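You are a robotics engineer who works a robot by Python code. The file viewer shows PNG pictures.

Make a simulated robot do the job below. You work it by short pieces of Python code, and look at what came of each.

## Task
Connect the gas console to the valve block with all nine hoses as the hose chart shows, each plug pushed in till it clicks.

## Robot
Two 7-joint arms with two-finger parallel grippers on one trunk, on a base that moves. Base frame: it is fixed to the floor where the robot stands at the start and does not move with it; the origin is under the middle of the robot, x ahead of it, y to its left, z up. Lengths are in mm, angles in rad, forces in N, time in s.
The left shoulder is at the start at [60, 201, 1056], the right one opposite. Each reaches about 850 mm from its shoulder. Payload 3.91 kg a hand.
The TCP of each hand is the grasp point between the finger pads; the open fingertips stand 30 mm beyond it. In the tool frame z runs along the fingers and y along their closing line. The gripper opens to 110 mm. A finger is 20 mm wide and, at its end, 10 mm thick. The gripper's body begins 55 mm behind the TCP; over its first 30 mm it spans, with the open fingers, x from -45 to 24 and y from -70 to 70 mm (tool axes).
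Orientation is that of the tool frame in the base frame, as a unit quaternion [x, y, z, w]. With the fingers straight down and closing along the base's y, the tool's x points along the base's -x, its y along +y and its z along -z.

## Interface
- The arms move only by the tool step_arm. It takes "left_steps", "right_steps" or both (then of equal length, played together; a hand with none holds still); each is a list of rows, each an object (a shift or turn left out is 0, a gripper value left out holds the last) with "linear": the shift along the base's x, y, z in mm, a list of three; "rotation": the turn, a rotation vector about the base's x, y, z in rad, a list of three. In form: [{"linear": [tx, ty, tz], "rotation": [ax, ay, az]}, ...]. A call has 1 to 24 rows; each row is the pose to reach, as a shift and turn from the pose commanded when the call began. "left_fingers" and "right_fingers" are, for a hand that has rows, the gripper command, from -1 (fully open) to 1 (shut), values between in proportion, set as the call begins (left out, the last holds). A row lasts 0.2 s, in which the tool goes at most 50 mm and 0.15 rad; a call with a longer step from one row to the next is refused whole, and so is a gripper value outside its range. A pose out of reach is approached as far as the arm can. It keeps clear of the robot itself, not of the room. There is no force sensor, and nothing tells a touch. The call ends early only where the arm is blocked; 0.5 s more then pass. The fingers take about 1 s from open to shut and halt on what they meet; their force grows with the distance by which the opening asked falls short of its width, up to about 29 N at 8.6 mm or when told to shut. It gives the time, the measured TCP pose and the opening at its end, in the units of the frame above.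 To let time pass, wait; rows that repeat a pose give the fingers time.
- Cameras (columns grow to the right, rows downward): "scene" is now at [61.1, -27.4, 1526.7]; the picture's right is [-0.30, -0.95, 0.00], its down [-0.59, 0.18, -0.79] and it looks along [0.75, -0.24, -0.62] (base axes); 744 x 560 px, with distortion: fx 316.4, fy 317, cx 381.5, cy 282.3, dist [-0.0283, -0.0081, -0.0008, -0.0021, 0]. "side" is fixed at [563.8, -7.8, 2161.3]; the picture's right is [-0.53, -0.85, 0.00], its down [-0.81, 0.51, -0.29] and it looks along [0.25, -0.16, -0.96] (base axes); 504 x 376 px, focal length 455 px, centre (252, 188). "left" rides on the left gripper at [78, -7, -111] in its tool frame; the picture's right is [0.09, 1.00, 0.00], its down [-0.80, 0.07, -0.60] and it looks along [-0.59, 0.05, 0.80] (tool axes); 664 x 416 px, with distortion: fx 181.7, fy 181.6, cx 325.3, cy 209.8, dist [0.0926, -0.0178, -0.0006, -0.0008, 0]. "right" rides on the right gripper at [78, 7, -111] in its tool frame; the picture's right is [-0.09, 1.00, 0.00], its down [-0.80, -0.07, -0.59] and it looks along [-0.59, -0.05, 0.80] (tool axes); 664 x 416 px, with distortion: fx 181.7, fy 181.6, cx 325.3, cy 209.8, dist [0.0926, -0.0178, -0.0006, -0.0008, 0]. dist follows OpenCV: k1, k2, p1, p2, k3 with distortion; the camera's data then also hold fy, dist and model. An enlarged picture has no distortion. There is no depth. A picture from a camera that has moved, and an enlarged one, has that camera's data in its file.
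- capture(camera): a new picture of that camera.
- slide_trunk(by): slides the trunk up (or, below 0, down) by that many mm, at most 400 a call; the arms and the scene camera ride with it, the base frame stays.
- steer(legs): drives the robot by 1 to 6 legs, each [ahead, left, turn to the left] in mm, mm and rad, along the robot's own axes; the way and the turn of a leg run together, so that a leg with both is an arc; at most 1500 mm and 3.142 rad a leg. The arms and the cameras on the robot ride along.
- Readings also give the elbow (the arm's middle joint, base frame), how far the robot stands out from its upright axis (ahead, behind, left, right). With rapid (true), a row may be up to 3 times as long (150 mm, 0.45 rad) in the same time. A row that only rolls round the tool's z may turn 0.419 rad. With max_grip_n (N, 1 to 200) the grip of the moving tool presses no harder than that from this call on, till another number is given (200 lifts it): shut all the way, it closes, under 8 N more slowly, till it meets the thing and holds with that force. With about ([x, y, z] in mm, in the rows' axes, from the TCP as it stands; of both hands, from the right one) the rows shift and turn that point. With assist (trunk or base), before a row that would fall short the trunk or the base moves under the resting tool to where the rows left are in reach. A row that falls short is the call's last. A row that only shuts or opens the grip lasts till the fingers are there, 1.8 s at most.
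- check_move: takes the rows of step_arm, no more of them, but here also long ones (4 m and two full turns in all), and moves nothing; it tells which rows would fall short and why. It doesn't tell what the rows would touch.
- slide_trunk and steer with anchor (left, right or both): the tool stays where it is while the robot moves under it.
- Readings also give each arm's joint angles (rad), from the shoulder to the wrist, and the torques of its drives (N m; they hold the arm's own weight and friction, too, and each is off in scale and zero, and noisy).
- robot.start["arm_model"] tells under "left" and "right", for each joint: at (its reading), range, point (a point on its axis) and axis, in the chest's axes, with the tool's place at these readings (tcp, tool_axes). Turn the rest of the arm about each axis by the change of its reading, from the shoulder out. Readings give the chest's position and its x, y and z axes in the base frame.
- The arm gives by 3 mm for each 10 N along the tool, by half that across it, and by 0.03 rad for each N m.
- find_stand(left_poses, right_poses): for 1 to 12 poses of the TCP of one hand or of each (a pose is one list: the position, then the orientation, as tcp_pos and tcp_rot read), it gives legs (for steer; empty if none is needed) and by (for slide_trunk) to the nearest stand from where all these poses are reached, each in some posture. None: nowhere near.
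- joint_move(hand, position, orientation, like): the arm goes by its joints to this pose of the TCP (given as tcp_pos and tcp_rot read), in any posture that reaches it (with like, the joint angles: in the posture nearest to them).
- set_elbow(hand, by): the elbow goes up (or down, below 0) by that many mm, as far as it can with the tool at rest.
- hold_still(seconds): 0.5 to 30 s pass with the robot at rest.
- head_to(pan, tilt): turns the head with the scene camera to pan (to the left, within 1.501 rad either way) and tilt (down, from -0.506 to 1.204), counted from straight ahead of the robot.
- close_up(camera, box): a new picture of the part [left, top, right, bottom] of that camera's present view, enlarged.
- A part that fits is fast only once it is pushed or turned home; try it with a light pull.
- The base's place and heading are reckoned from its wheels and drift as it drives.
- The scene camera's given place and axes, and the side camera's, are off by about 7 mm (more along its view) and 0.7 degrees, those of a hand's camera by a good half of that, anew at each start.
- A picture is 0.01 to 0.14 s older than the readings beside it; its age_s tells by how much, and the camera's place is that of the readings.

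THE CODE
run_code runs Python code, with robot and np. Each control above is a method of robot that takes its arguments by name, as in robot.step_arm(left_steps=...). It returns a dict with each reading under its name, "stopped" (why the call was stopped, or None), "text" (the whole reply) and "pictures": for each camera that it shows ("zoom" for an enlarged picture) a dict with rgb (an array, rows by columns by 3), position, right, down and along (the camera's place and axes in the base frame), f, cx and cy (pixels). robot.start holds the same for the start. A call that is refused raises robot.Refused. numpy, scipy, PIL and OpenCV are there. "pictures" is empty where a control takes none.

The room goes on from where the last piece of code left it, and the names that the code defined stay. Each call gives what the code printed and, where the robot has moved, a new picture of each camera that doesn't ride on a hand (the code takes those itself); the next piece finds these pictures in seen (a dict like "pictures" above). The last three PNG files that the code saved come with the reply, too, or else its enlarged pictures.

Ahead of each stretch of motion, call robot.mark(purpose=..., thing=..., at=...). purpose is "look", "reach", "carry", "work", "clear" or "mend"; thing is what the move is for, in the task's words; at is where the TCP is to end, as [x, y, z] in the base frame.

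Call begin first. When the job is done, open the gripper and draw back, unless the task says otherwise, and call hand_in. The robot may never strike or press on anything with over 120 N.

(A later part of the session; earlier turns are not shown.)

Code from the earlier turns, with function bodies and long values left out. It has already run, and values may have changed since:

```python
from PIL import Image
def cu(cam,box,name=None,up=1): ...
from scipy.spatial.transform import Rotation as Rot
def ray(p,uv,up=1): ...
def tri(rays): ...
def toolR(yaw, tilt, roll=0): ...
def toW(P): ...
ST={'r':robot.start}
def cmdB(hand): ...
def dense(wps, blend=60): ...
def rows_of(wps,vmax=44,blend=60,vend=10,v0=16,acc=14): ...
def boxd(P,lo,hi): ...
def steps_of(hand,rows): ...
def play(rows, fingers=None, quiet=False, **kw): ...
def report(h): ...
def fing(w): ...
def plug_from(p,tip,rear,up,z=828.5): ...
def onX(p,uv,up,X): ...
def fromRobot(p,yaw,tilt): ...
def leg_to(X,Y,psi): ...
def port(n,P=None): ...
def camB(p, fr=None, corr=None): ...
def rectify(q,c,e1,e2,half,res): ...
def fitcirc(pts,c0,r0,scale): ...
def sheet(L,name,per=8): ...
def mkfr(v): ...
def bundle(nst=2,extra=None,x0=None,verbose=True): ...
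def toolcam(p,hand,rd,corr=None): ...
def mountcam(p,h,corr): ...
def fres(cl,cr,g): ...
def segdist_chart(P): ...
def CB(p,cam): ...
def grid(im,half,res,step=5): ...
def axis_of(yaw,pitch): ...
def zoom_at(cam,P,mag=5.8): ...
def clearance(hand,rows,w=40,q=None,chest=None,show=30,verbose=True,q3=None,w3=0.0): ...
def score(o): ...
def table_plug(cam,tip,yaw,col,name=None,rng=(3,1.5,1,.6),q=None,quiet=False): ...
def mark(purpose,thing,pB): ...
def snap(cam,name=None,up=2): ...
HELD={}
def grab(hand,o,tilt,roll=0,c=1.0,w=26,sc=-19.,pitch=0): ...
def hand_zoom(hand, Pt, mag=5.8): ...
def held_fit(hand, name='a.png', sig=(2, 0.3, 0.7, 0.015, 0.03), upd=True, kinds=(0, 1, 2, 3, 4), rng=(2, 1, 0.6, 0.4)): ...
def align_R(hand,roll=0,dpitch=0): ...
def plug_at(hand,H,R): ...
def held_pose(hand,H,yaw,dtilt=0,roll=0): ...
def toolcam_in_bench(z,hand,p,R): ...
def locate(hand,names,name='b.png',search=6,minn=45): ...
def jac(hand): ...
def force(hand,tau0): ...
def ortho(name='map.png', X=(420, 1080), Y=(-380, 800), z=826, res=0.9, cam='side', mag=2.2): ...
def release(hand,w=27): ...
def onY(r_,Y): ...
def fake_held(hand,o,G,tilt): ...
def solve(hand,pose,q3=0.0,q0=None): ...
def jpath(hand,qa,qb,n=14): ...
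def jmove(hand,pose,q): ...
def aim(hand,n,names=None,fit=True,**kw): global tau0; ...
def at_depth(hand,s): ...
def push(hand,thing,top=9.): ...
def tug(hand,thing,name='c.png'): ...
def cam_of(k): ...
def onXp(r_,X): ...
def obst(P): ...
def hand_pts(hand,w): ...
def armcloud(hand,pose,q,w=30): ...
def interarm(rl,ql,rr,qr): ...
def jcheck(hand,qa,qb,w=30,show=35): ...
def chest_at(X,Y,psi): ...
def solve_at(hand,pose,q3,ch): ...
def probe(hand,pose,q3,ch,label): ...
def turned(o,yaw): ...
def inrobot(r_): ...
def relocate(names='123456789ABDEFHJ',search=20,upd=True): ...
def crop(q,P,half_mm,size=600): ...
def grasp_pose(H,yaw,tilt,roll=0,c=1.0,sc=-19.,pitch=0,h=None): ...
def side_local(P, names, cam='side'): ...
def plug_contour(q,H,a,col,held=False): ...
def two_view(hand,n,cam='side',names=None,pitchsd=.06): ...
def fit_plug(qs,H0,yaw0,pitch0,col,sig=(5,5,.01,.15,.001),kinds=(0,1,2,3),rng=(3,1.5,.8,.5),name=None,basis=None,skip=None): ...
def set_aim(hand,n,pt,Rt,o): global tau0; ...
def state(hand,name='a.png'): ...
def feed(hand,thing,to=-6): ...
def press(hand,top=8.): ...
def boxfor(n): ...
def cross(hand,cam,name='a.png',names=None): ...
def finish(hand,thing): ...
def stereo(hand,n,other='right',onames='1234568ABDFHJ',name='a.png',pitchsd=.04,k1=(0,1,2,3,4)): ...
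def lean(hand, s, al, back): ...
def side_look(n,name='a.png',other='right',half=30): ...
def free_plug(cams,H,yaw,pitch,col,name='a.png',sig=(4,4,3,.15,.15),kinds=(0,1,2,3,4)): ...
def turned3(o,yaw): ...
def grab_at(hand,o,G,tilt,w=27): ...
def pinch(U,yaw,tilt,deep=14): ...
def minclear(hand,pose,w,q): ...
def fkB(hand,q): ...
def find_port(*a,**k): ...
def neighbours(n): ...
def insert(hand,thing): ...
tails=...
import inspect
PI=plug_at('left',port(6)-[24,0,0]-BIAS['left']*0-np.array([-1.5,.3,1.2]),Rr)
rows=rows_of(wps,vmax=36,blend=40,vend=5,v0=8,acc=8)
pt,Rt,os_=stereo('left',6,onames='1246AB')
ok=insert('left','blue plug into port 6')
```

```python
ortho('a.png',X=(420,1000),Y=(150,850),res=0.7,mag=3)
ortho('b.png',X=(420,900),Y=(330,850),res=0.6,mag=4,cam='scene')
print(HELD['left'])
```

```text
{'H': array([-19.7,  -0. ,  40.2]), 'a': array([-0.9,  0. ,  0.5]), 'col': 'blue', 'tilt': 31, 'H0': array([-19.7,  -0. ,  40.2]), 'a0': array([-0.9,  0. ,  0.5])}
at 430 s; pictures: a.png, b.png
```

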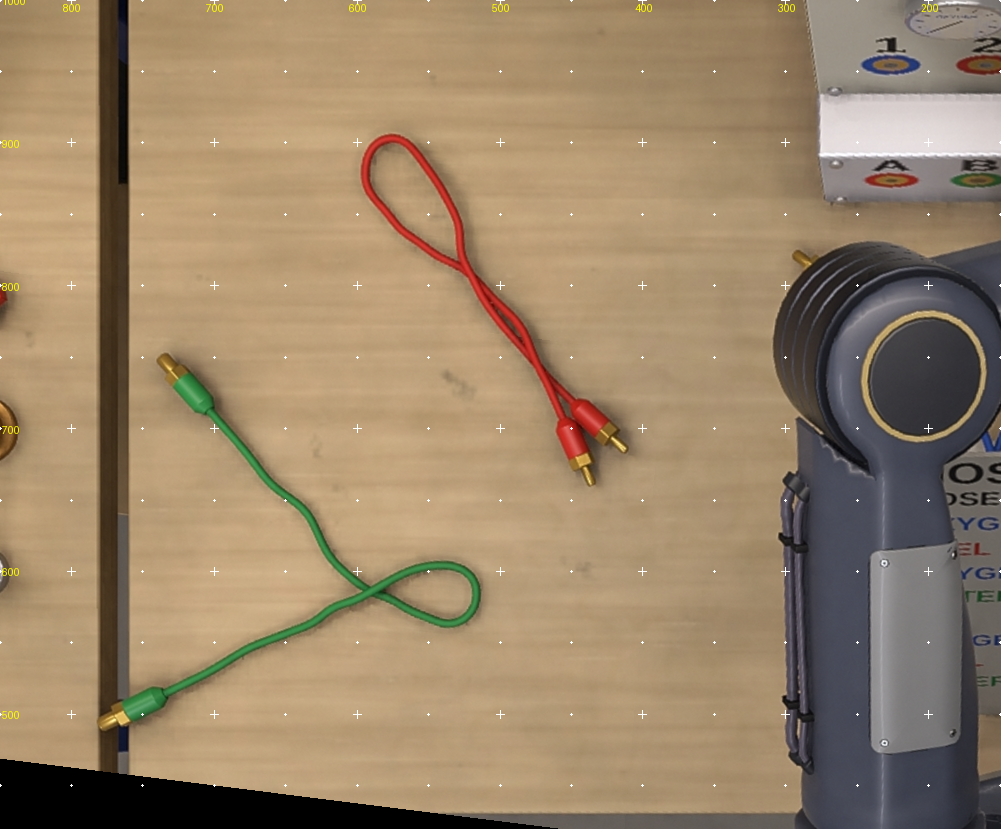

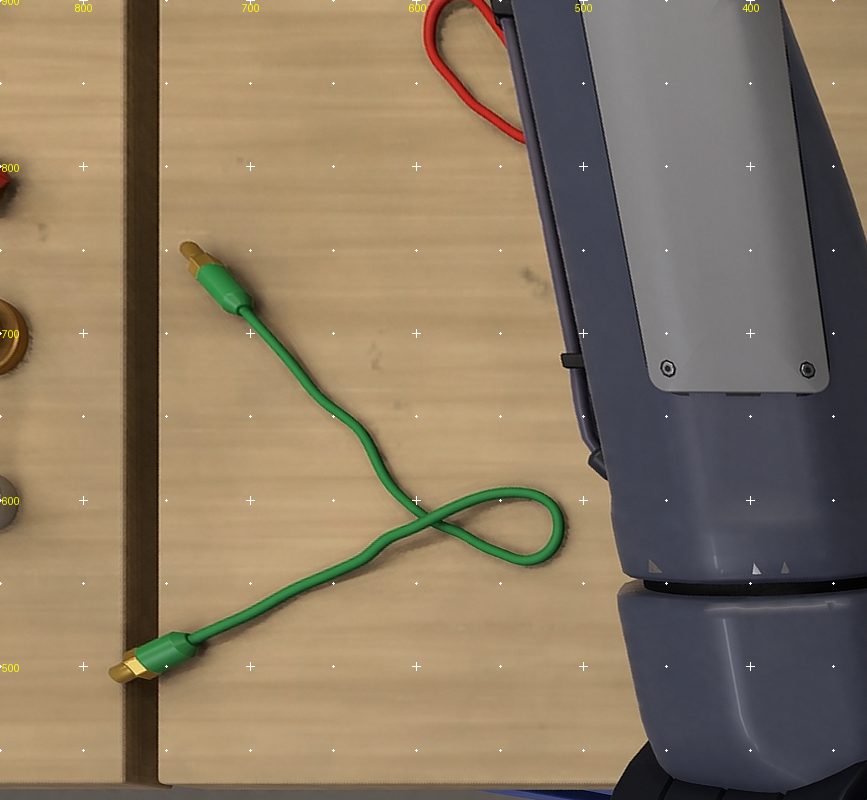

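```python
o=free_plug(['side','scene'],np.array([499,766,828.5]),114,0,'green',sig=(5,5,3,.15,.12))
o1=table_plug('side',np.array([493,779.]),114,'green',name='b.png')
o2=table_plug('scene',np.array([495,781.]),114,'green',name='c.png')
print([j['range'] for j in robot.start['arm_model']['left']['joints']] if 'joints' in robot.start['arm_model']['left'] else robot.start['arm_model']['left'].keys())
```

```text
['side', 'scene'] H [499.1 766.1 829.3] tip [493.  778.7 829.4] yaw 116.1 pitch 0.6 [{0: (20, 0.11), 1: (14, -0.01), 2: (19, 0.01), 3: (13, 0.01), 4: (2, -0.4)}, {0: (20, -0.01), 1: (14, 0.01), 2: (0, -0.99), 3: (0, 0.97), 4: (0, 0.23)}]
side green tip [493.  778.9 828.5] yaw 116.0 [{0: (20, 0.09), 1: (14, -0.02), 2: (19, -0.05), 3: (12, -0.09)}]
scene green tip [494.  778.2 828.5] yaw 115.8 [{0: (20, -0.03), 1: (14, -0.05), 2: (19, -0.04), 3: (13, -0.12)}]
dict_keys(['at', 'range', 'point', 'axis', 'slides', 'tcp', 'tool_axes'])
at 430 s; pictures: a.png, b.png, c.png
```

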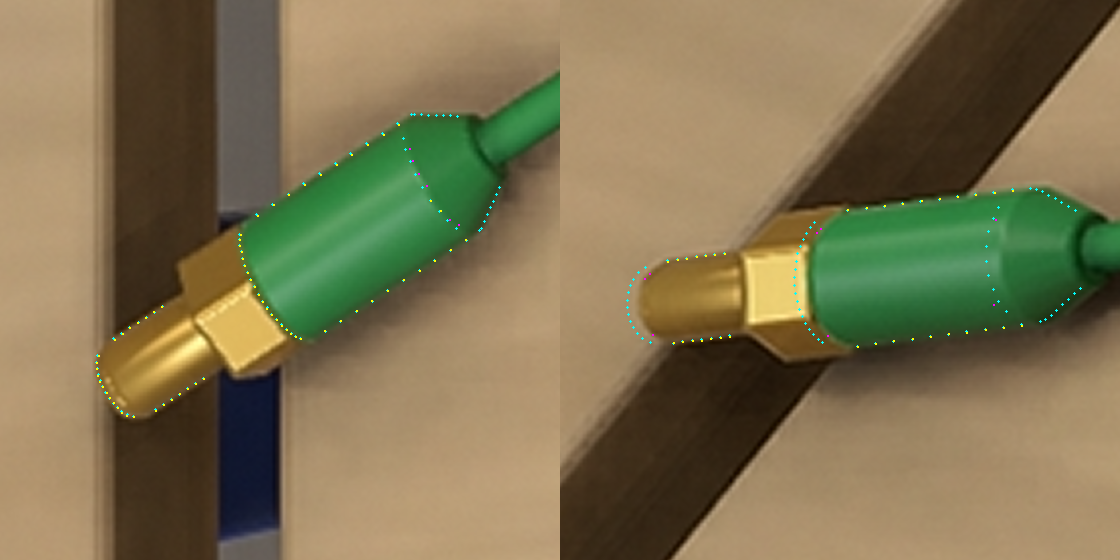

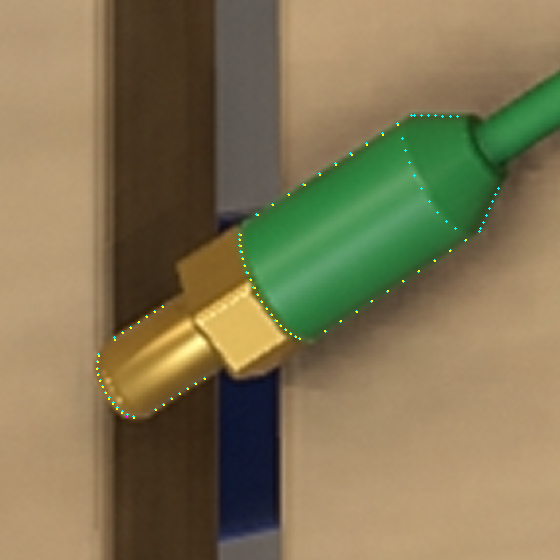

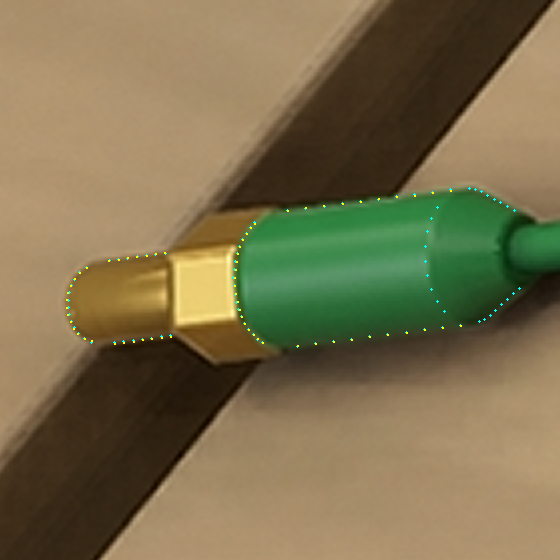

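```python
print(np.round(robot.start['arm_model']['left']['range'],2).tolist())
og=o1
q0=np.array(ST['r']['left_joint angles'])
for th in (16,18,20,22):
    Gp=grasp_pose(port('B'),0,th,0,sc=-20)
    for roll in (0,-8):
        Rr=Rot.from_euler('x',roll,degrees=True).as_matrix(); pose=(port('B')+Rr@(Gp[0]-port('B')),Rr@Gp[1])
        a,q=minclear('left',pose,17,q0); b,_=minclear('left',(pose[0]-[24,0,0],pose[1]),17,q0)
        print(th,roll,a,b[:2],'q6 %.2f q4 %.2f'%(q[5],q[3]))
TH=19
G=grasp_pose(og['H'],og['yaw'],TH,0,sc=-20); PG=(G[0]-45*G[1][:,2],G[1])
c=cmdB('left'); c=(c[0]+[2.5,0,0],c[1])
wps=[c,(c[0]-42*c[1][:,2]+[0,0,0],c[1]),(np.array([822,-20,1075.]),toolR(0,14)),(np.array([822,300,1075.]),toolR(30,10)),(np.array([600,640,1010.]),toolR(98,16)),(G[0]-95*G[1][:,2],G[1]),PG]
rows=rows_of(wps,vmax=47,blend=70,vend=8,v0=10,acc=12)
qs=clearance('left',rows,27)
print(np.round(qs[::3],2).tolist())
```

```text
[[-2.25, 2.25], [-1.47, 2.06], [-2.57, 2.57], [0.03, 2.65], [-2.86, 2.86], [-2.01, 2.01], [-3.0, 3.0]]
16 0 [(9, 'fing-valve'), (26, 'body-3'), (30, 'fing-C')] [(30, 'fing-C'), (33, 'cam-gusset')] q6 0.92 q4 1.73
16 -8 [(9, 'fing-valve'), (26, 'body-3'), (27, 'body-valve')] [(30, 'fing-C'), (33, 'fing-valve')] q6 0.80 q4 1.74
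18 0 [(9, 'fing-valve'), (30, 'body-3'), (30, 'fing-C')] [(28, 'cam-gusset'), (30, 'fing-C')] q6 0.90 q4 1.76
18 -8 [(9, 'fing-valve'), (28, 'body-3'), (29, 'body-valve')] [(28, 'fore-chart'), (31, 'fing-C')] q6 0.79 q4 1.77
20 0 [(9, 'fing-valve'), (30, 'fing-C'), (33, 'body-3')] [(22, 'cam-gusset'), (26, 'fore-chart')] q6 0.89 q4 1.79
20 -8 [(9, 'fing-valve'), (30, 'fing-C'), (31, 'body-3')] [(22, 'fore-chart'), (27, 'cam-gusset')] q6 0.74 q4 1.80
22 0 [(9, 'fing-valve'), (30, 'fing-C'), (36, 'body-3')] [(18, 'cam-gusset'), (20, 'fore-chart')] q6 0.86 q4 1.82
22 -8 [(9, 'fing-valve'), (30, 'fing-C'), (32, 'fore-chart')] [(16, 'fore-chart'), (23, 'cam-gusset')] q6 0.74 q4 1.83
25 rows; {'fing-console': (18, 0), 'fing-7': (25, 0), 'fing-5': (26, 0), 'fing-6': (4, 0), 'body-console': (30, 0), 'body-gauge': (18, 0)} | q_end [ 1.59  0.77  0.68  1.46 -1.27  0.85  1.69] elbow [ 356.5  528.1 1293.2] min|q6| 0.85 max dq 0.14
[[-0.14, 1.19, 0.87, 1.42, -1.63, 1.23, 1.44], [-0.03, 1.08, 1.0, 1.43, -1.35, 1.39, 1.26], [0.31, 0.9, 1.06, 1.6, -1.25, 1.37, 1.26], [0.64, 0.76, 1.09, 1.63, -1.18, 1.33, 1.18], [0.99, 0.6, 1.08, 1.75, -1.13, 1.21, 1.29], [1.32, 0.47, 1.03, 1.81, -1.1, 1.06, 1.39], [1.53, 0.48, 0.91, 1.7, -1.09, 0.97, 1.47], [1.6, 0.64, 0.75, 1.54, -1.19, 0.9, 1.65], [1.59, 0.77, 0.68, 1.46, -1.27, 0.85, 1.69]]
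at 430 s; pictures: none, as the robot has not moved
```

```python
TH=18
G=grasp_pose(og['H'],og['yaw'],TH,0,sc=-20); PG=(G[0]-45*G[1][:,2],G[1])
mark('clear','blue plug in port 6',c[0]-42*c[1][:,2])
release('left',27)
wps=[cmdB('left'),(c[0]-42*c[1][:,2],c[1]),(np.array([822,-20,1075.]),toolR(0,14)),(np.array([822,300,1075.]),toolR(30,10)),(np.array([600,640,1010.]),toolR(98,16)),(G[0]-95*G[1][:,2],G[1]),PG]
rows=rows_of(wps,vmax=49,blend=70,vend=9,v0=11,acc=13)
print(len(rows))
mark('reach','plug of the green hose 4-B',PG[0])
r=play({'left':rows})
o2=table_plug('left',og['tip'],og['yaw'],'green',name='a.png'); snap('left','b.png')
```

```text
24
left t 436.8 tcpB [517.4 729.8 896.4] err [-0.1  1.1  0.7] roterr(mrad) [-0.1  6.4 -1. ] w 26.5 q [ 1.58  0.76  0.66  1.46 -1.22  0.85  1.65] elbowB [ 358.3  527.1 1295.4] chest z 1143.2
left green tip [490.9 778.2 828.5] yaw 116.6 [{0: (16, -0.1), 1: (10, -0.14), 2: (19, -0.05), 3: (13, -0.11)}]
at 437 s; pictures: scene, side, a.png, b.png
```

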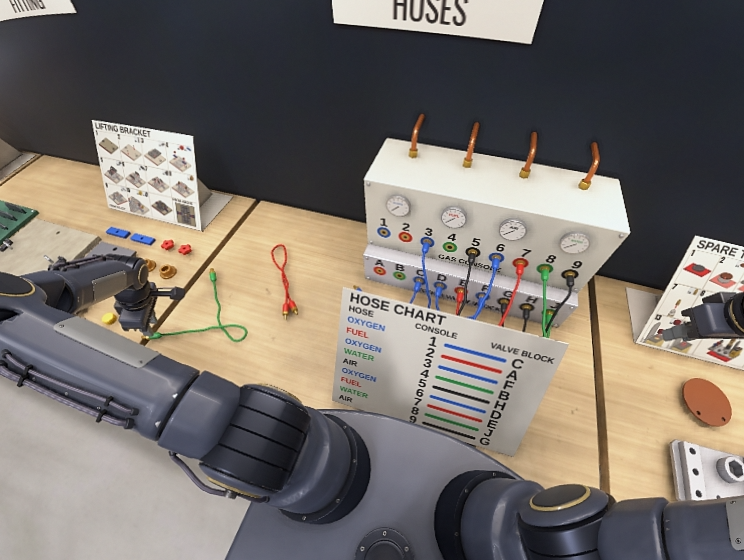

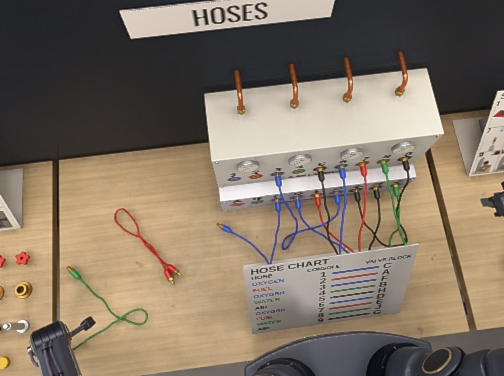

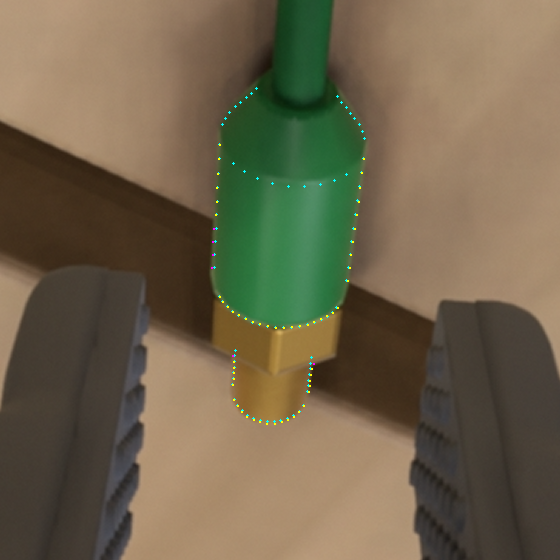

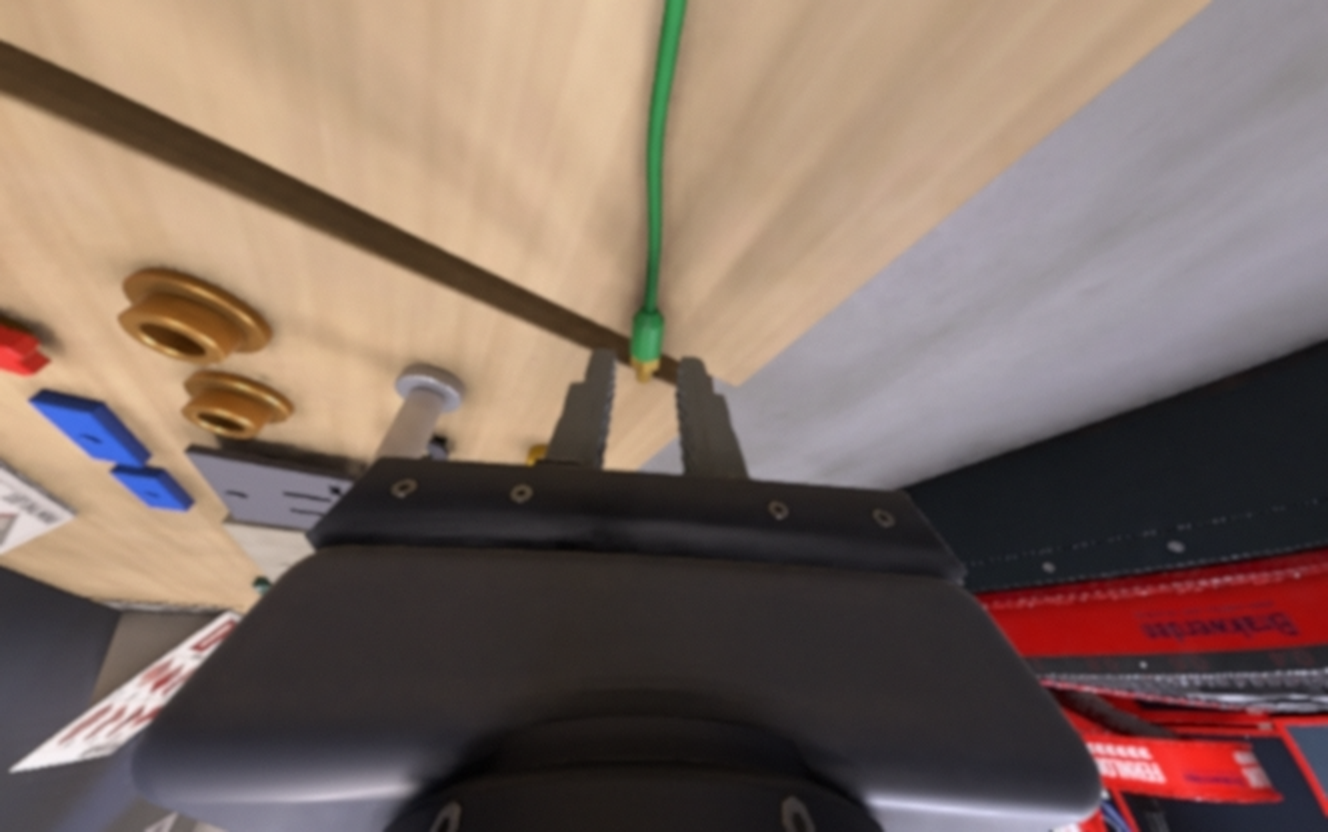

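```python
G=grasp_pose(o2['H'],o2['yaw'],TH,0,sc=-20)
mark('reach','plug of the green hose 4-B',G[0])
ok=grab_at('left',o2,G,TH); print(ok)
of=held_fit('left','a.png',sig=(2,.3,.7,.015,.05))
ortho('b.png',X=(480,1000),Y=(-300,560),res=0.75,mag=3)
```

```text
down err [-0.3  0.5  0.6]
left t 438.9 tcpB [509.4 740.6 853.3] err [-0.2 -0.1  0.4] roterr(mrad) [-1.6 -0.7 -3.1] w 15.4 q [ 1.58  0.86  0.63  1.39 -1.28  0.8   1.67] elbowB [ 359.7  540.9 1262.2] chest z 1143.0
True
held: dH [-1.5 -0.1 -0.1] dtip [-1.5 -0.  -0. ] yaw 0.1 pitch 0.5 [{0: (12, 0.05), 1: (8, -0.06), 2: (19, -0.03), 3: (13, -0.0), 4: (4, -0.05)}]
at 439 s; pictures: scene, side, a.png, b.png
```

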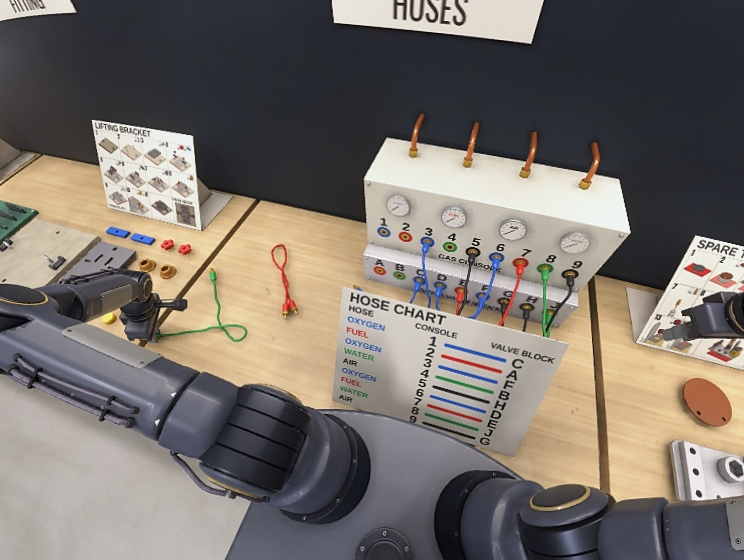

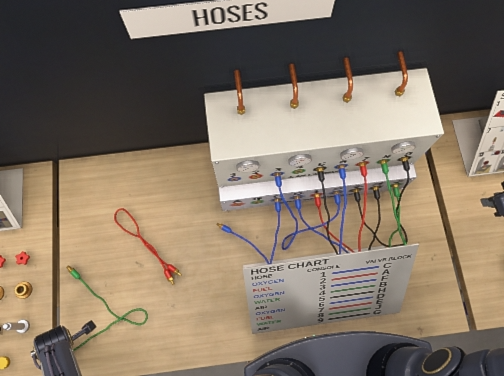

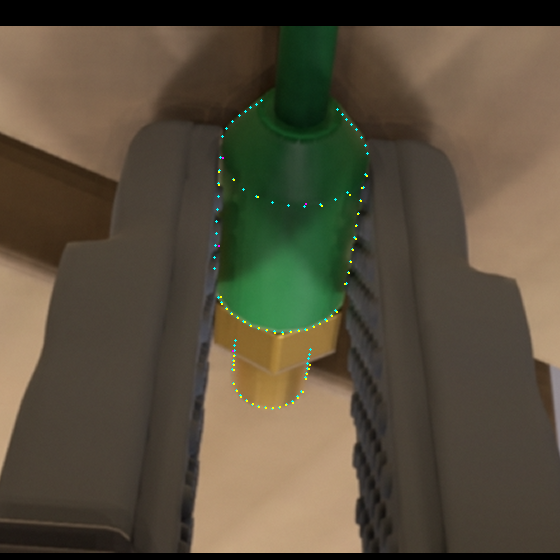

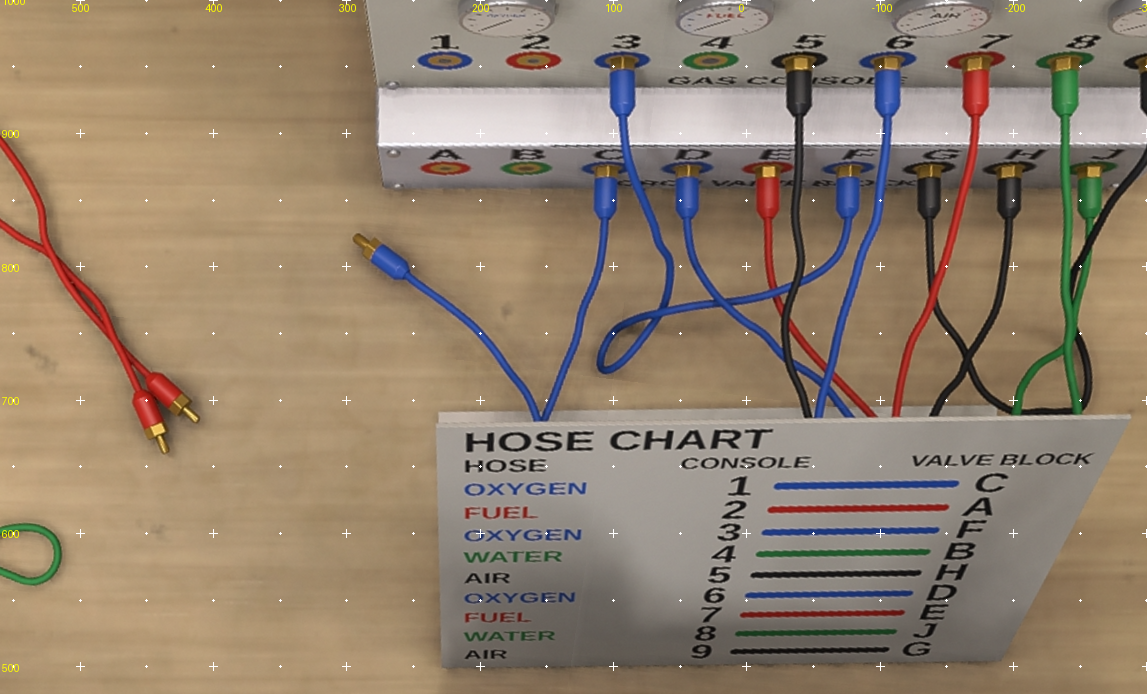

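```python
c=cmdB('left')
wps=[c,held_pose('left',(503,755,885),113,6),held_pose('left',(560,695,1060),88,20),held_pose('left',(640,625,1270),50,22),held_pose('left',(700,560,1420),25,22),held_pose('left',(845,345,1420),0,18)]
rows=rows_of(wps,vmax=42,blend=90,vend=4,v0=8,acc=7)
qs=clearance('left',rows,17)
print(np.round(qs[::3],2).tolist())
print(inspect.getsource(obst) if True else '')
```

```text
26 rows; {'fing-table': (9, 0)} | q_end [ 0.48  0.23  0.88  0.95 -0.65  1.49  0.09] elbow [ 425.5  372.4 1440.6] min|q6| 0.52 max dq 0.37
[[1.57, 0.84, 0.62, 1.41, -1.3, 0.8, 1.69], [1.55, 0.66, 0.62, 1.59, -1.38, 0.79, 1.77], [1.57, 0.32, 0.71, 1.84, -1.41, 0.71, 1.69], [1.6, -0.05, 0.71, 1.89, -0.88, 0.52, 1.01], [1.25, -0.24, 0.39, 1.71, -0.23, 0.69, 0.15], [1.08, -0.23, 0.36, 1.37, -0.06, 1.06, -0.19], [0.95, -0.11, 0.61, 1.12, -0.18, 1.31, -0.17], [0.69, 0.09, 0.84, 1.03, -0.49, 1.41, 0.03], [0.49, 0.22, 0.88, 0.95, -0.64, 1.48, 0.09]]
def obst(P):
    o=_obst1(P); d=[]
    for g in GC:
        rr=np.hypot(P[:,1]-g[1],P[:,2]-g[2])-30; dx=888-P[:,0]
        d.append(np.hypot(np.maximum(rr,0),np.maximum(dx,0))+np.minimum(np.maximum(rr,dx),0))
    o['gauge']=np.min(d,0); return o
at 439 s; pictures: none, as the robot has not moved
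```

```python
wps=[c,held_pose('left',(503,755,885),113,3),held_pose('left',(565,695,1060),88,8),held_pose('left',(650,625,1270),52,14),held_pose('left',(710,560,1425),27,20),held_pose('left',(845,345,1420),0,18)]
rows=rows_of(wps,vmax=44,blend=90,vend=4,v0=8,acc=7)
qs=clearance('left',rows,17)
if np.abs(np.diff(qs,axis=0)).max()<0.3:
    mark('carry','green hose to port B',rows[-1][0])
    r=play({'left':rows}); snap('left','b.png')
```

```text
26 rows; {'fing-table': (9, 0)} | q_end [ 0.64  0.29  1.19  0.95 -0.81  1.54  0.15] elbow [ 437.   392.2 1427.1] min|q6| 0.77 max dq 0.27
left t 445.9 tcpB [ 812.2  345.8 1435.6] err [-0.1  0.8  0.4] roterr(mrad) [ 2.2 -1.8 -4.2] w 15.4 q [ 0.7   0.31  1.29  0.96 -0.85  1.55  0.17] elbowB [ 434.9  398.9 1422.4] chest z 1144.1
at 446 s; pictures: scene, side, b.png
```

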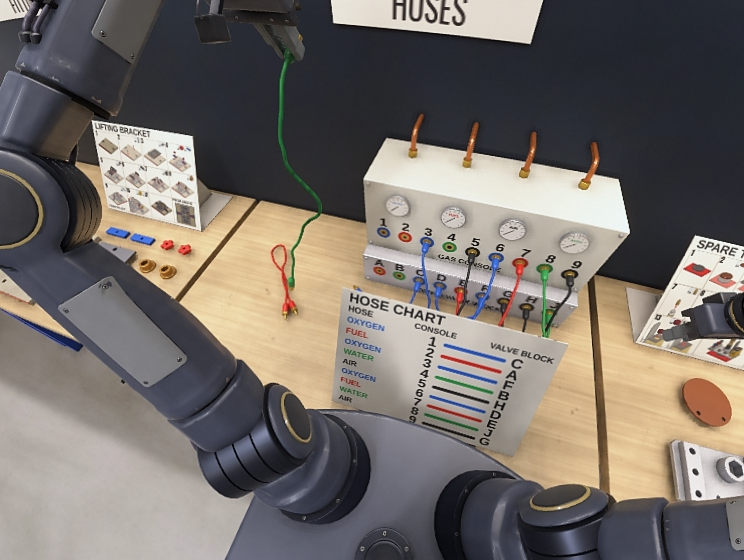

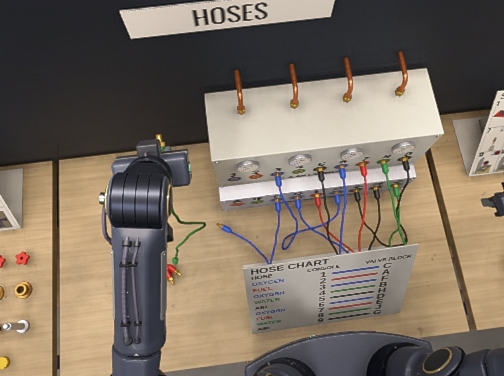

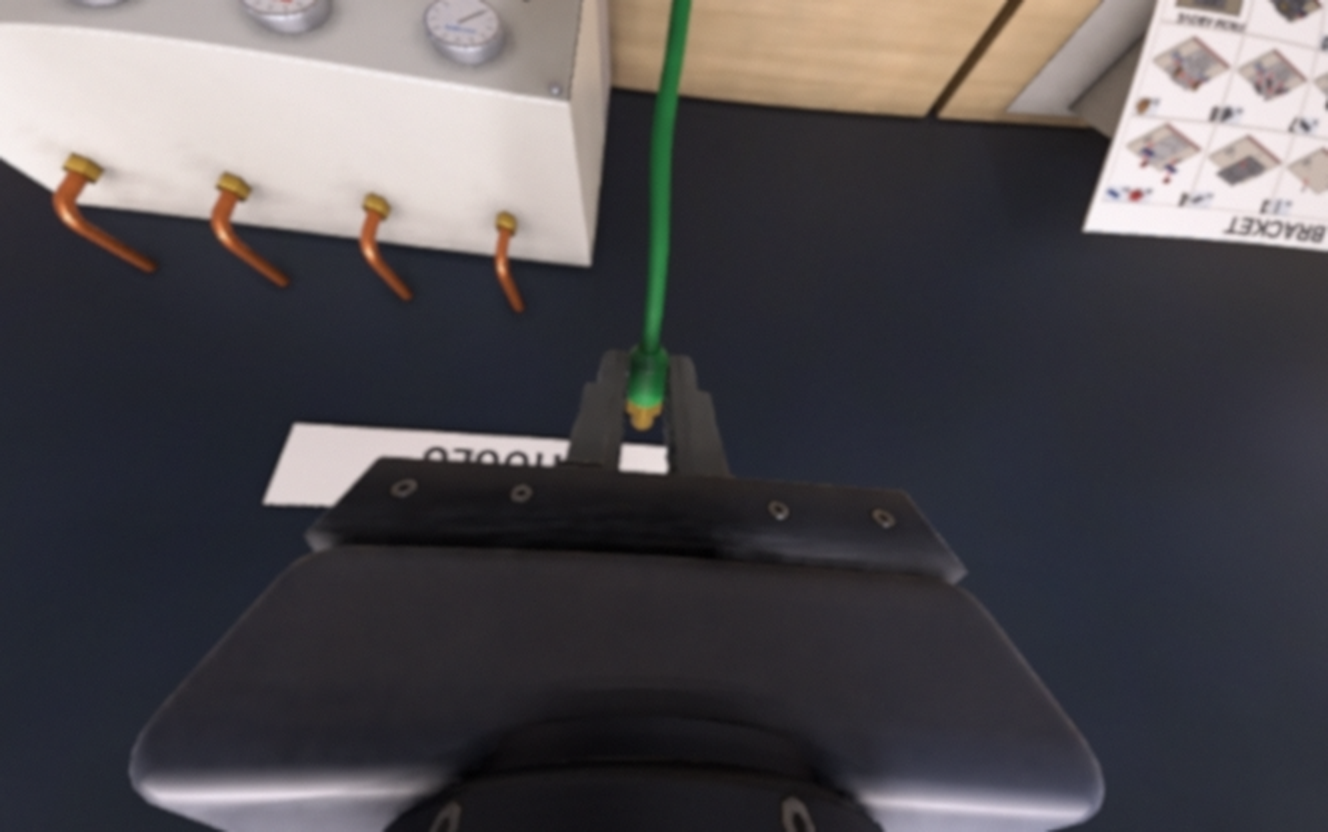

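```python
zs=CB(cu('scene',[240,180,380,330]),'scene'); zd=CB(cu('side',[140,190,240,300]),'side')
Image.fromarray(zs['rgb']).save('a.png'); Image.fromarray(zd['rgb']).save('b.png'); snap('right','c.png')
print(zs['rgb'].shape,zd['rgb'].shape)
```

```text
(564, 744, 3) (376, 504, 3)
at 451 s; pictures: a.png, b.png, c.png
```

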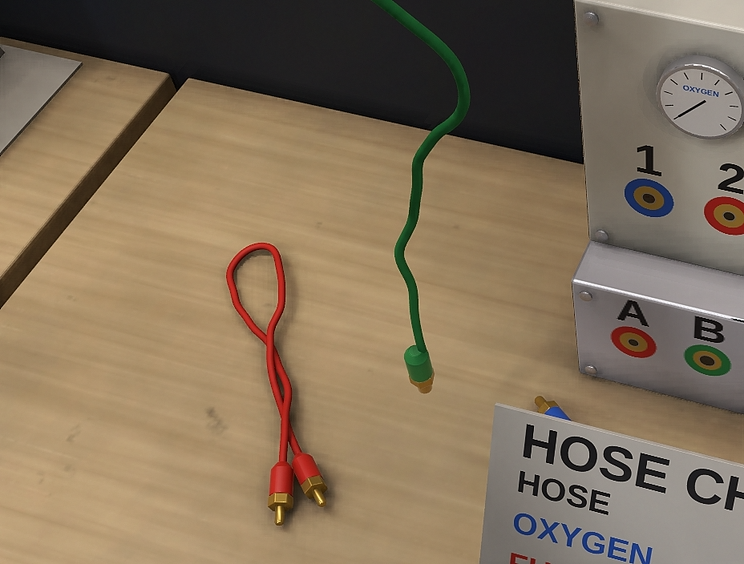

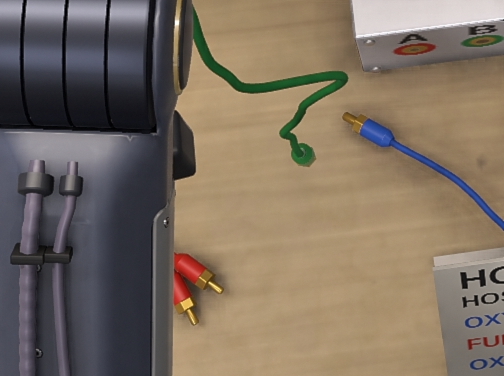

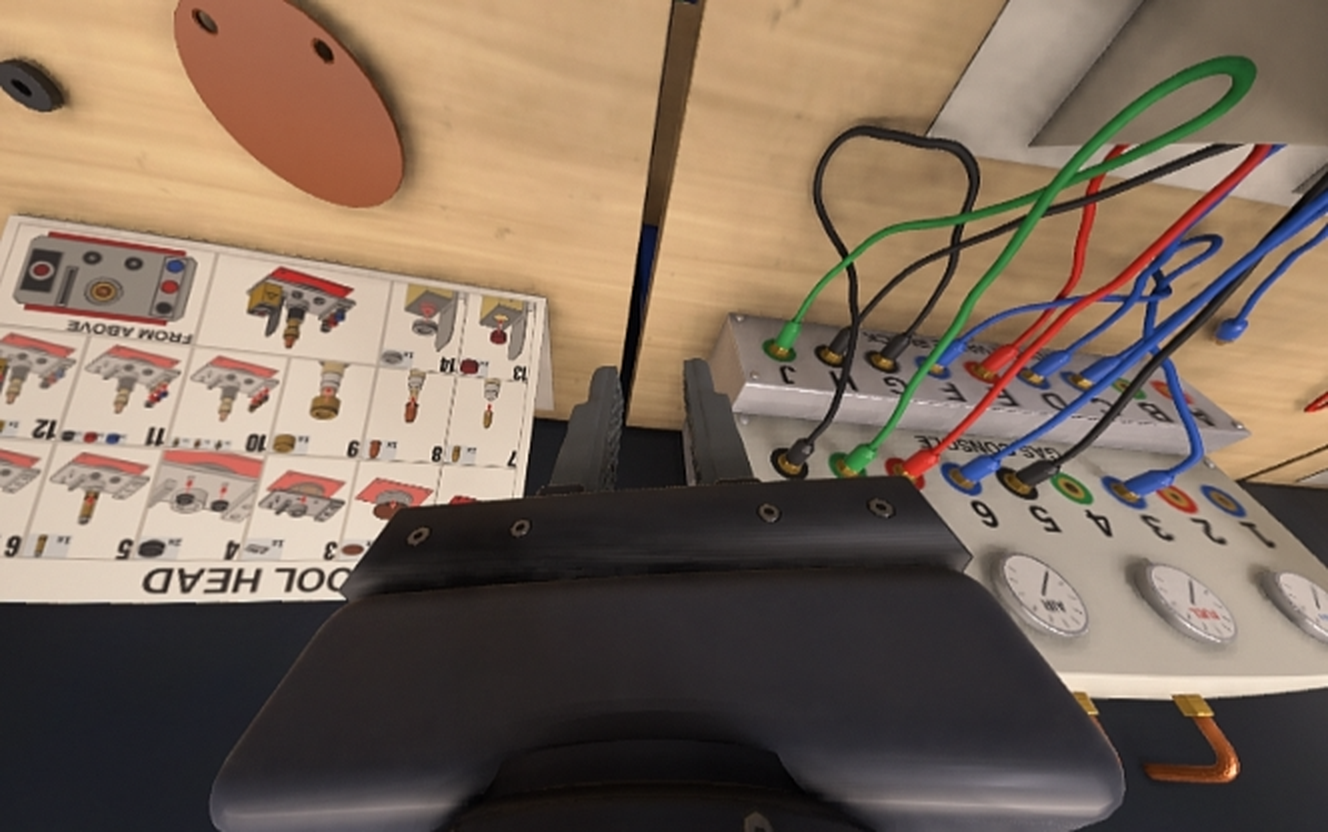

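```python
print(tri([ray(zs,(421,370)),ray(zd,(304,154))]), tri([ray(zs,(466,100)),ray(zd,(345,77))]))
p=tails('side',[140,190,240,300])
```

```text
(array([761.5, 332.9, 937.1]), [13.616473119528496, 13.616473119528361]) (array([ 763.8,  275.3, 1184. ]), [4.82949523183949, 4.829495231839409])
at 456 s; pictures: a.png
```

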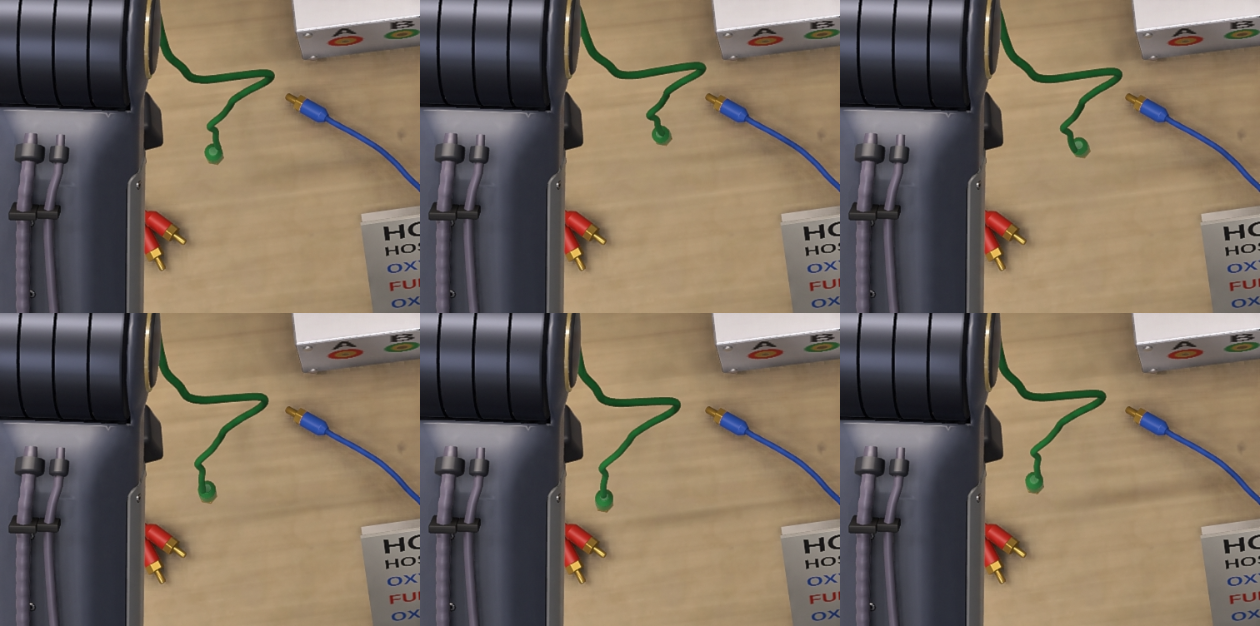

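```python
c=cmdB('left'); Rr=align_R('left',0); PI=plug_at('left',port('B')-[24,0,0]-np.array([-1.5,.3,1.2]),Rr)
wps=[c,held_pose('left',(872,342,1340),0,14),held_pose('left',(866,315,1200),0,6),held_pose('left',(848,262,1050),0,0),held_pose('left',(834,190,945),0,-3),held_pose('left',(830,168,893),0,-2),PI]
rows=rows_of(wps,vmax=36,blend=60,vend=5,v0=7,acc=7)
qs=clearance('left',rows,17)
print(np.round(qs[::3],2).tolist())
for p,R in rows: print((p+R@HELD['left']['H']).round(0),end=' ')
```

```text
21 rows; {'cam-chart': (21, 15)} | q_end [ 0.42  1.03  0.7   1.82 -1.64  0.88  1.27] elbow [ 622.4  397.1 1267.8] min|q6| 0.88 max dq 0.09
[[0.69, 0.32, 1.28, 0.97, -0.86, 1.55, 0.18], [0.74, 0.37, 1.27, 1.11, -0.87, 1.45, 0.23], [0.8, 0.43, 1.23, 1.37, -0.88, 1.3, 0.34], [0.77, 0.51, 1.14, 1.58, -0.98, 1.16, 0.51], [0.67, 0.65, 1.0, 1.74, -1.14, 1.05, 0.73], [0.51, 0.83, 0.85, 1.82, -1.34, 0.97, 1.01], [0.43, 0.99, 0.73, 1.84, -1.56, 0.9, 1.23]]
[ 847.  345. 1413.] [ 852.  344. 1400.] [ 858.  344. 1381.] [ 866.  342. 1354.] [ 870.  338. 1320.] [ 870.  331. 1285.] [ 868.  324. 1249.] [ 866.  316. 1215.] [ 863.  307. 1180.] [ 860.  296. 1147.] [ 856.  284. 1113.] [ 852.  272. 1081.] [ 848.  257. 1049.] [ 844.  240. 1018.] [840. 220. 989.] [836. 201. 960.] [833. 185. 933.] [831. 175. 910.] [831. 169. 893.] [835. 168. 882.] [838. 168. 878.]
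at 456 s; pictures: none, as the robot has not moved
```

```python
mark('carry','green plug to port B',PI[0])
r=play({'left':rows})
of=held_fit('left','a.png',sig=(2,.3,.7,.015,.05)); snap('left','b.png');snap('right','c.png')
```

```text
left t 461.1 tcpB [810.7 168.4 903.2] err [-0.6  0.6  0.2] roterr(mrad) [ 0.6  1.7 -3.3] w 15.4 q [ 0.42  1.02  0.7   1.83 -1.63  0.88  1.27] elbowB [ 620.6  395.3 1270.6] chest z 1144.1
held: dH [-1.5 -0.  -0.1] dtip [-1.5  0.1  0.3] yaw 0.3 pitch 1.5 [{0: (8, 0.06), 1: (4, -0.26), 2: (19, -0.0), 3: (13, 0.01), 4: (6, 0.1)}]
at 465 s; pictures: scene, side, a.png, b.png, c.png
```

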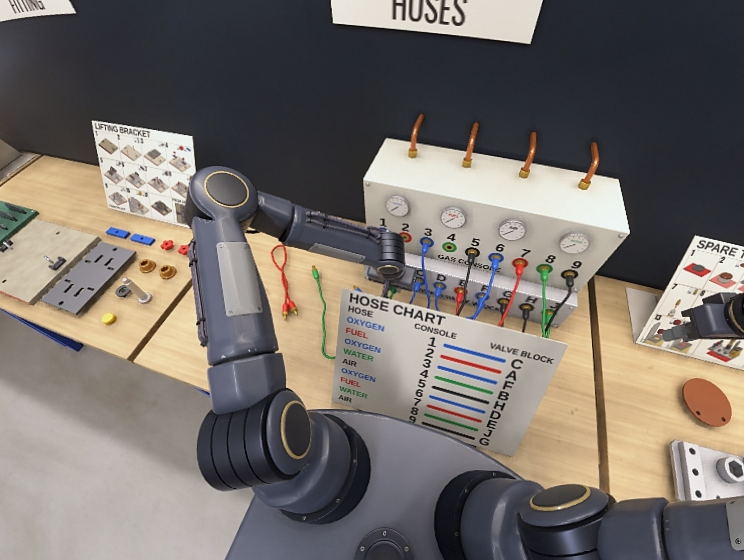

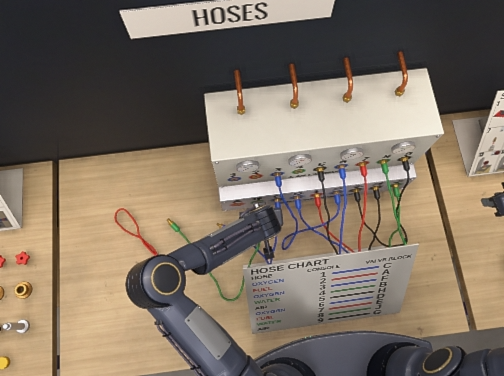

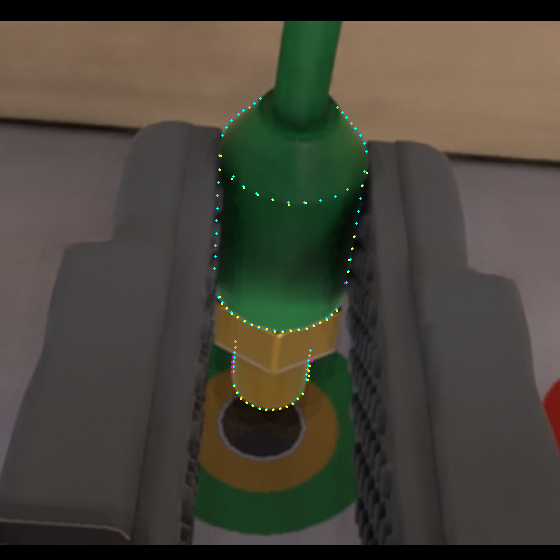

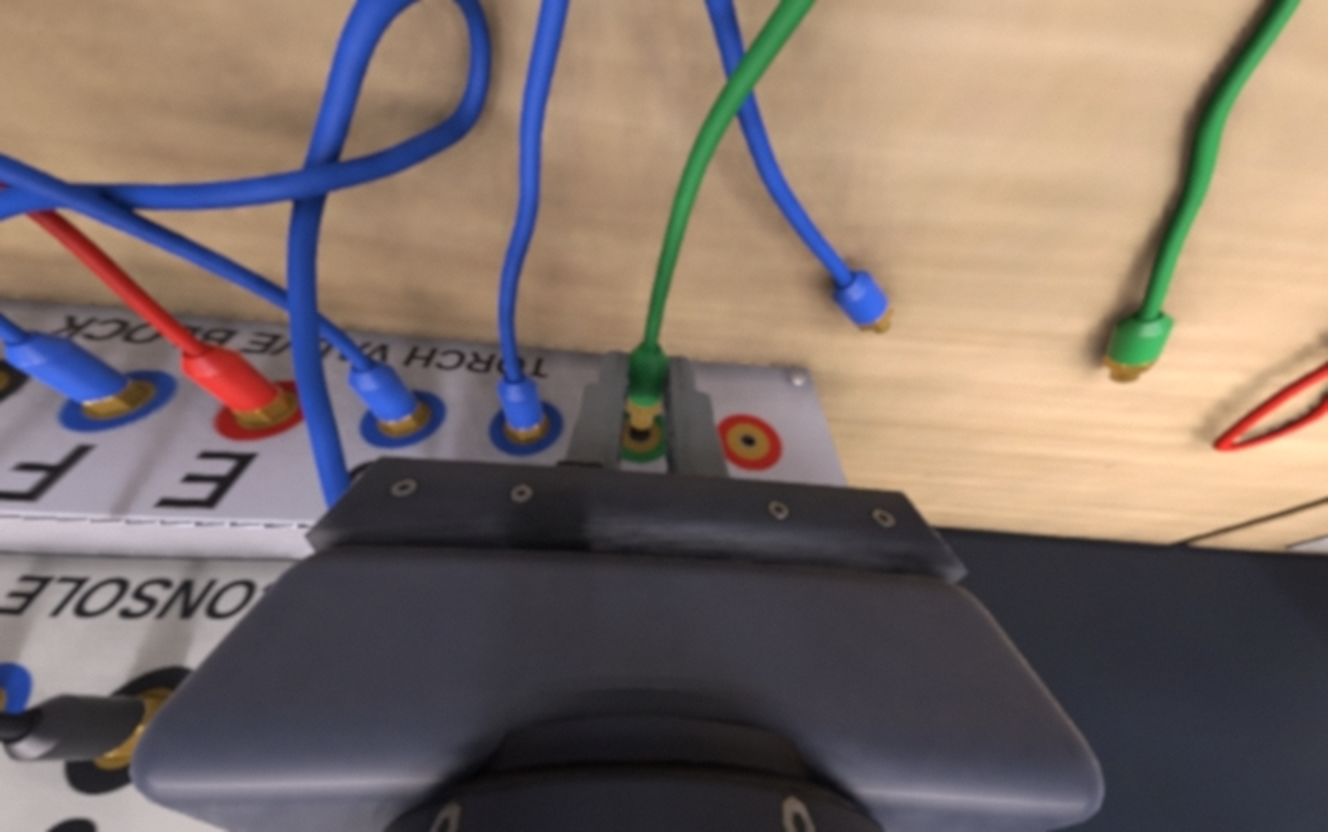

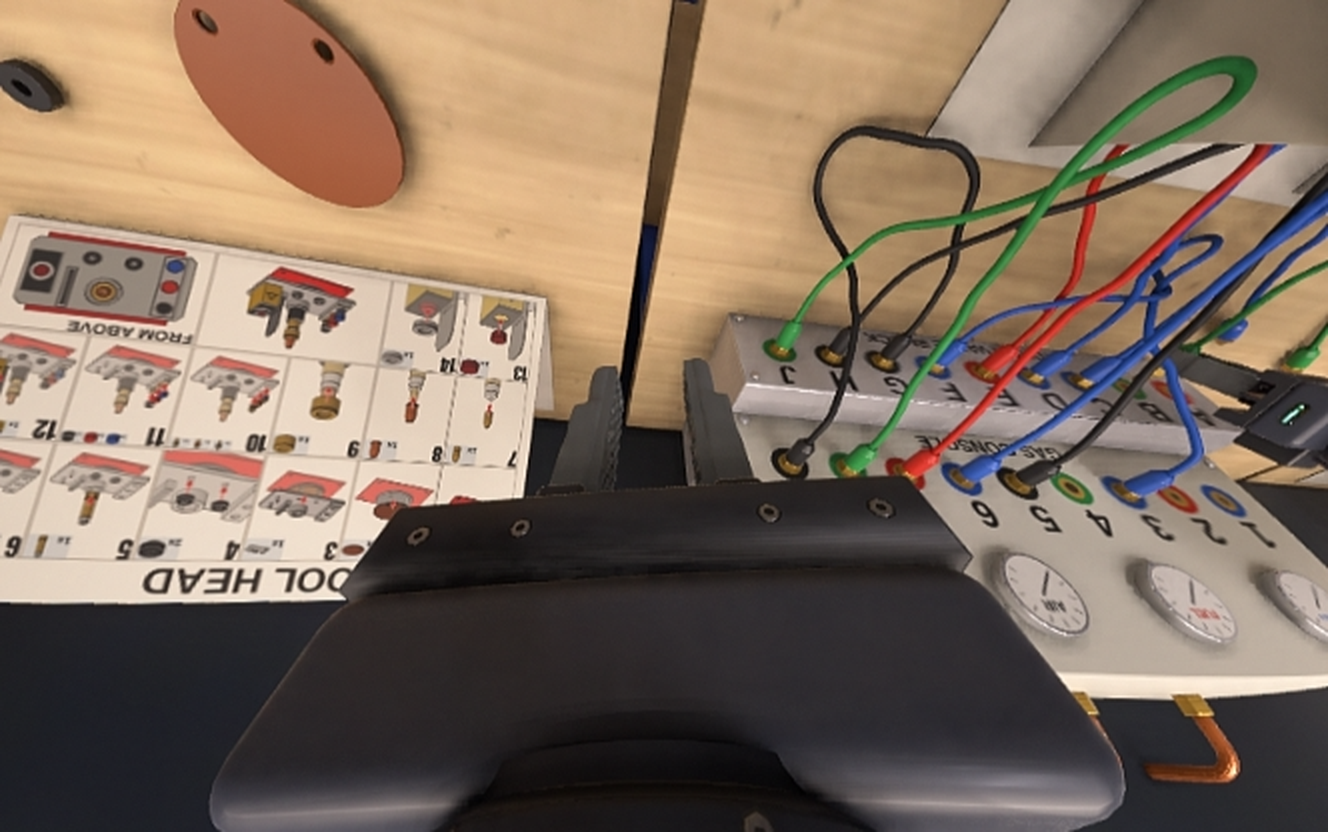

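```python
pt,Rt,o1,o2=two_view('left','B')
import shutil; shutil.copy('a.png','b.png')
try:
    pt3,Rt3,o3=stereo('left','B',onames='124AB')
except Exception as e: print(e)
```

```text
locate [('A', 131, 0.3), ('B', 75, 1.2), ('C', 111, 0.5), ('D', 111, 0.1), ('E', 82, 0.1)] true-cmd [-1.9  0.7  1.1  2.8 -0.2 -3.5] sd [0.2 0.1 0.3 1.4 6.  1.9]
side local shift px [[0.1, 0.1], [0.1, 0.0]]
hand only: tip [-10.7   0.3   0.4] yaw -0.2 pitch 0.9 [{1: (4, -0.28), 2: (19, 0.01), 3: (13, -0.0), 4: (6, 0.12)}]
two views: tip [-11.2   0.3   0.7] yaw -0.1 pitch 0.7 [{1: (4, -0.22), 2: (19, 0.0), 3: (13, -0.01), 4: (5, 0.12)}, {1: (3, -0.36), 2: (5, 0.25), 3: (1, 0.73), 4: (2, 0.2)}]
locate [('A', 131, 0.3), ('B', 78, 1.2), ('C', 110, 0.5), ('D', 111, 0.0), ('E', 82, 0.2)] true-cmd [-1.9  0.6  1.1  2.9 -0.2 -3.5] sd [0.2 0.1 0.3 1.4 6.  1.9]
locate [('1', 144, 0.2), ('2', 112, 0.3), ('4', 132, 0.2), ('A', 87, 0.3), ('B', 83, 0.2)] true-cmd [-1.5 -0.2 -0.5 -4.7  1.1 -0.9] sd [1.8 1.5 1.4 1.9 3.3 2.5]
before [-10.4   0.3   0.2] stereo: tip [-11.3   0.2   0.8] yaw -0.2 pitch 0.7 [{0: (12, 0.05), 1: (8, -0.22), 2: (19, -0.0), 3: (13, -0.02), 4: (7, 0.08)}, {0: (2, 0.41), 3: (1, -0.04)}]
at 479 s; pictures: b.png, a.png
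```

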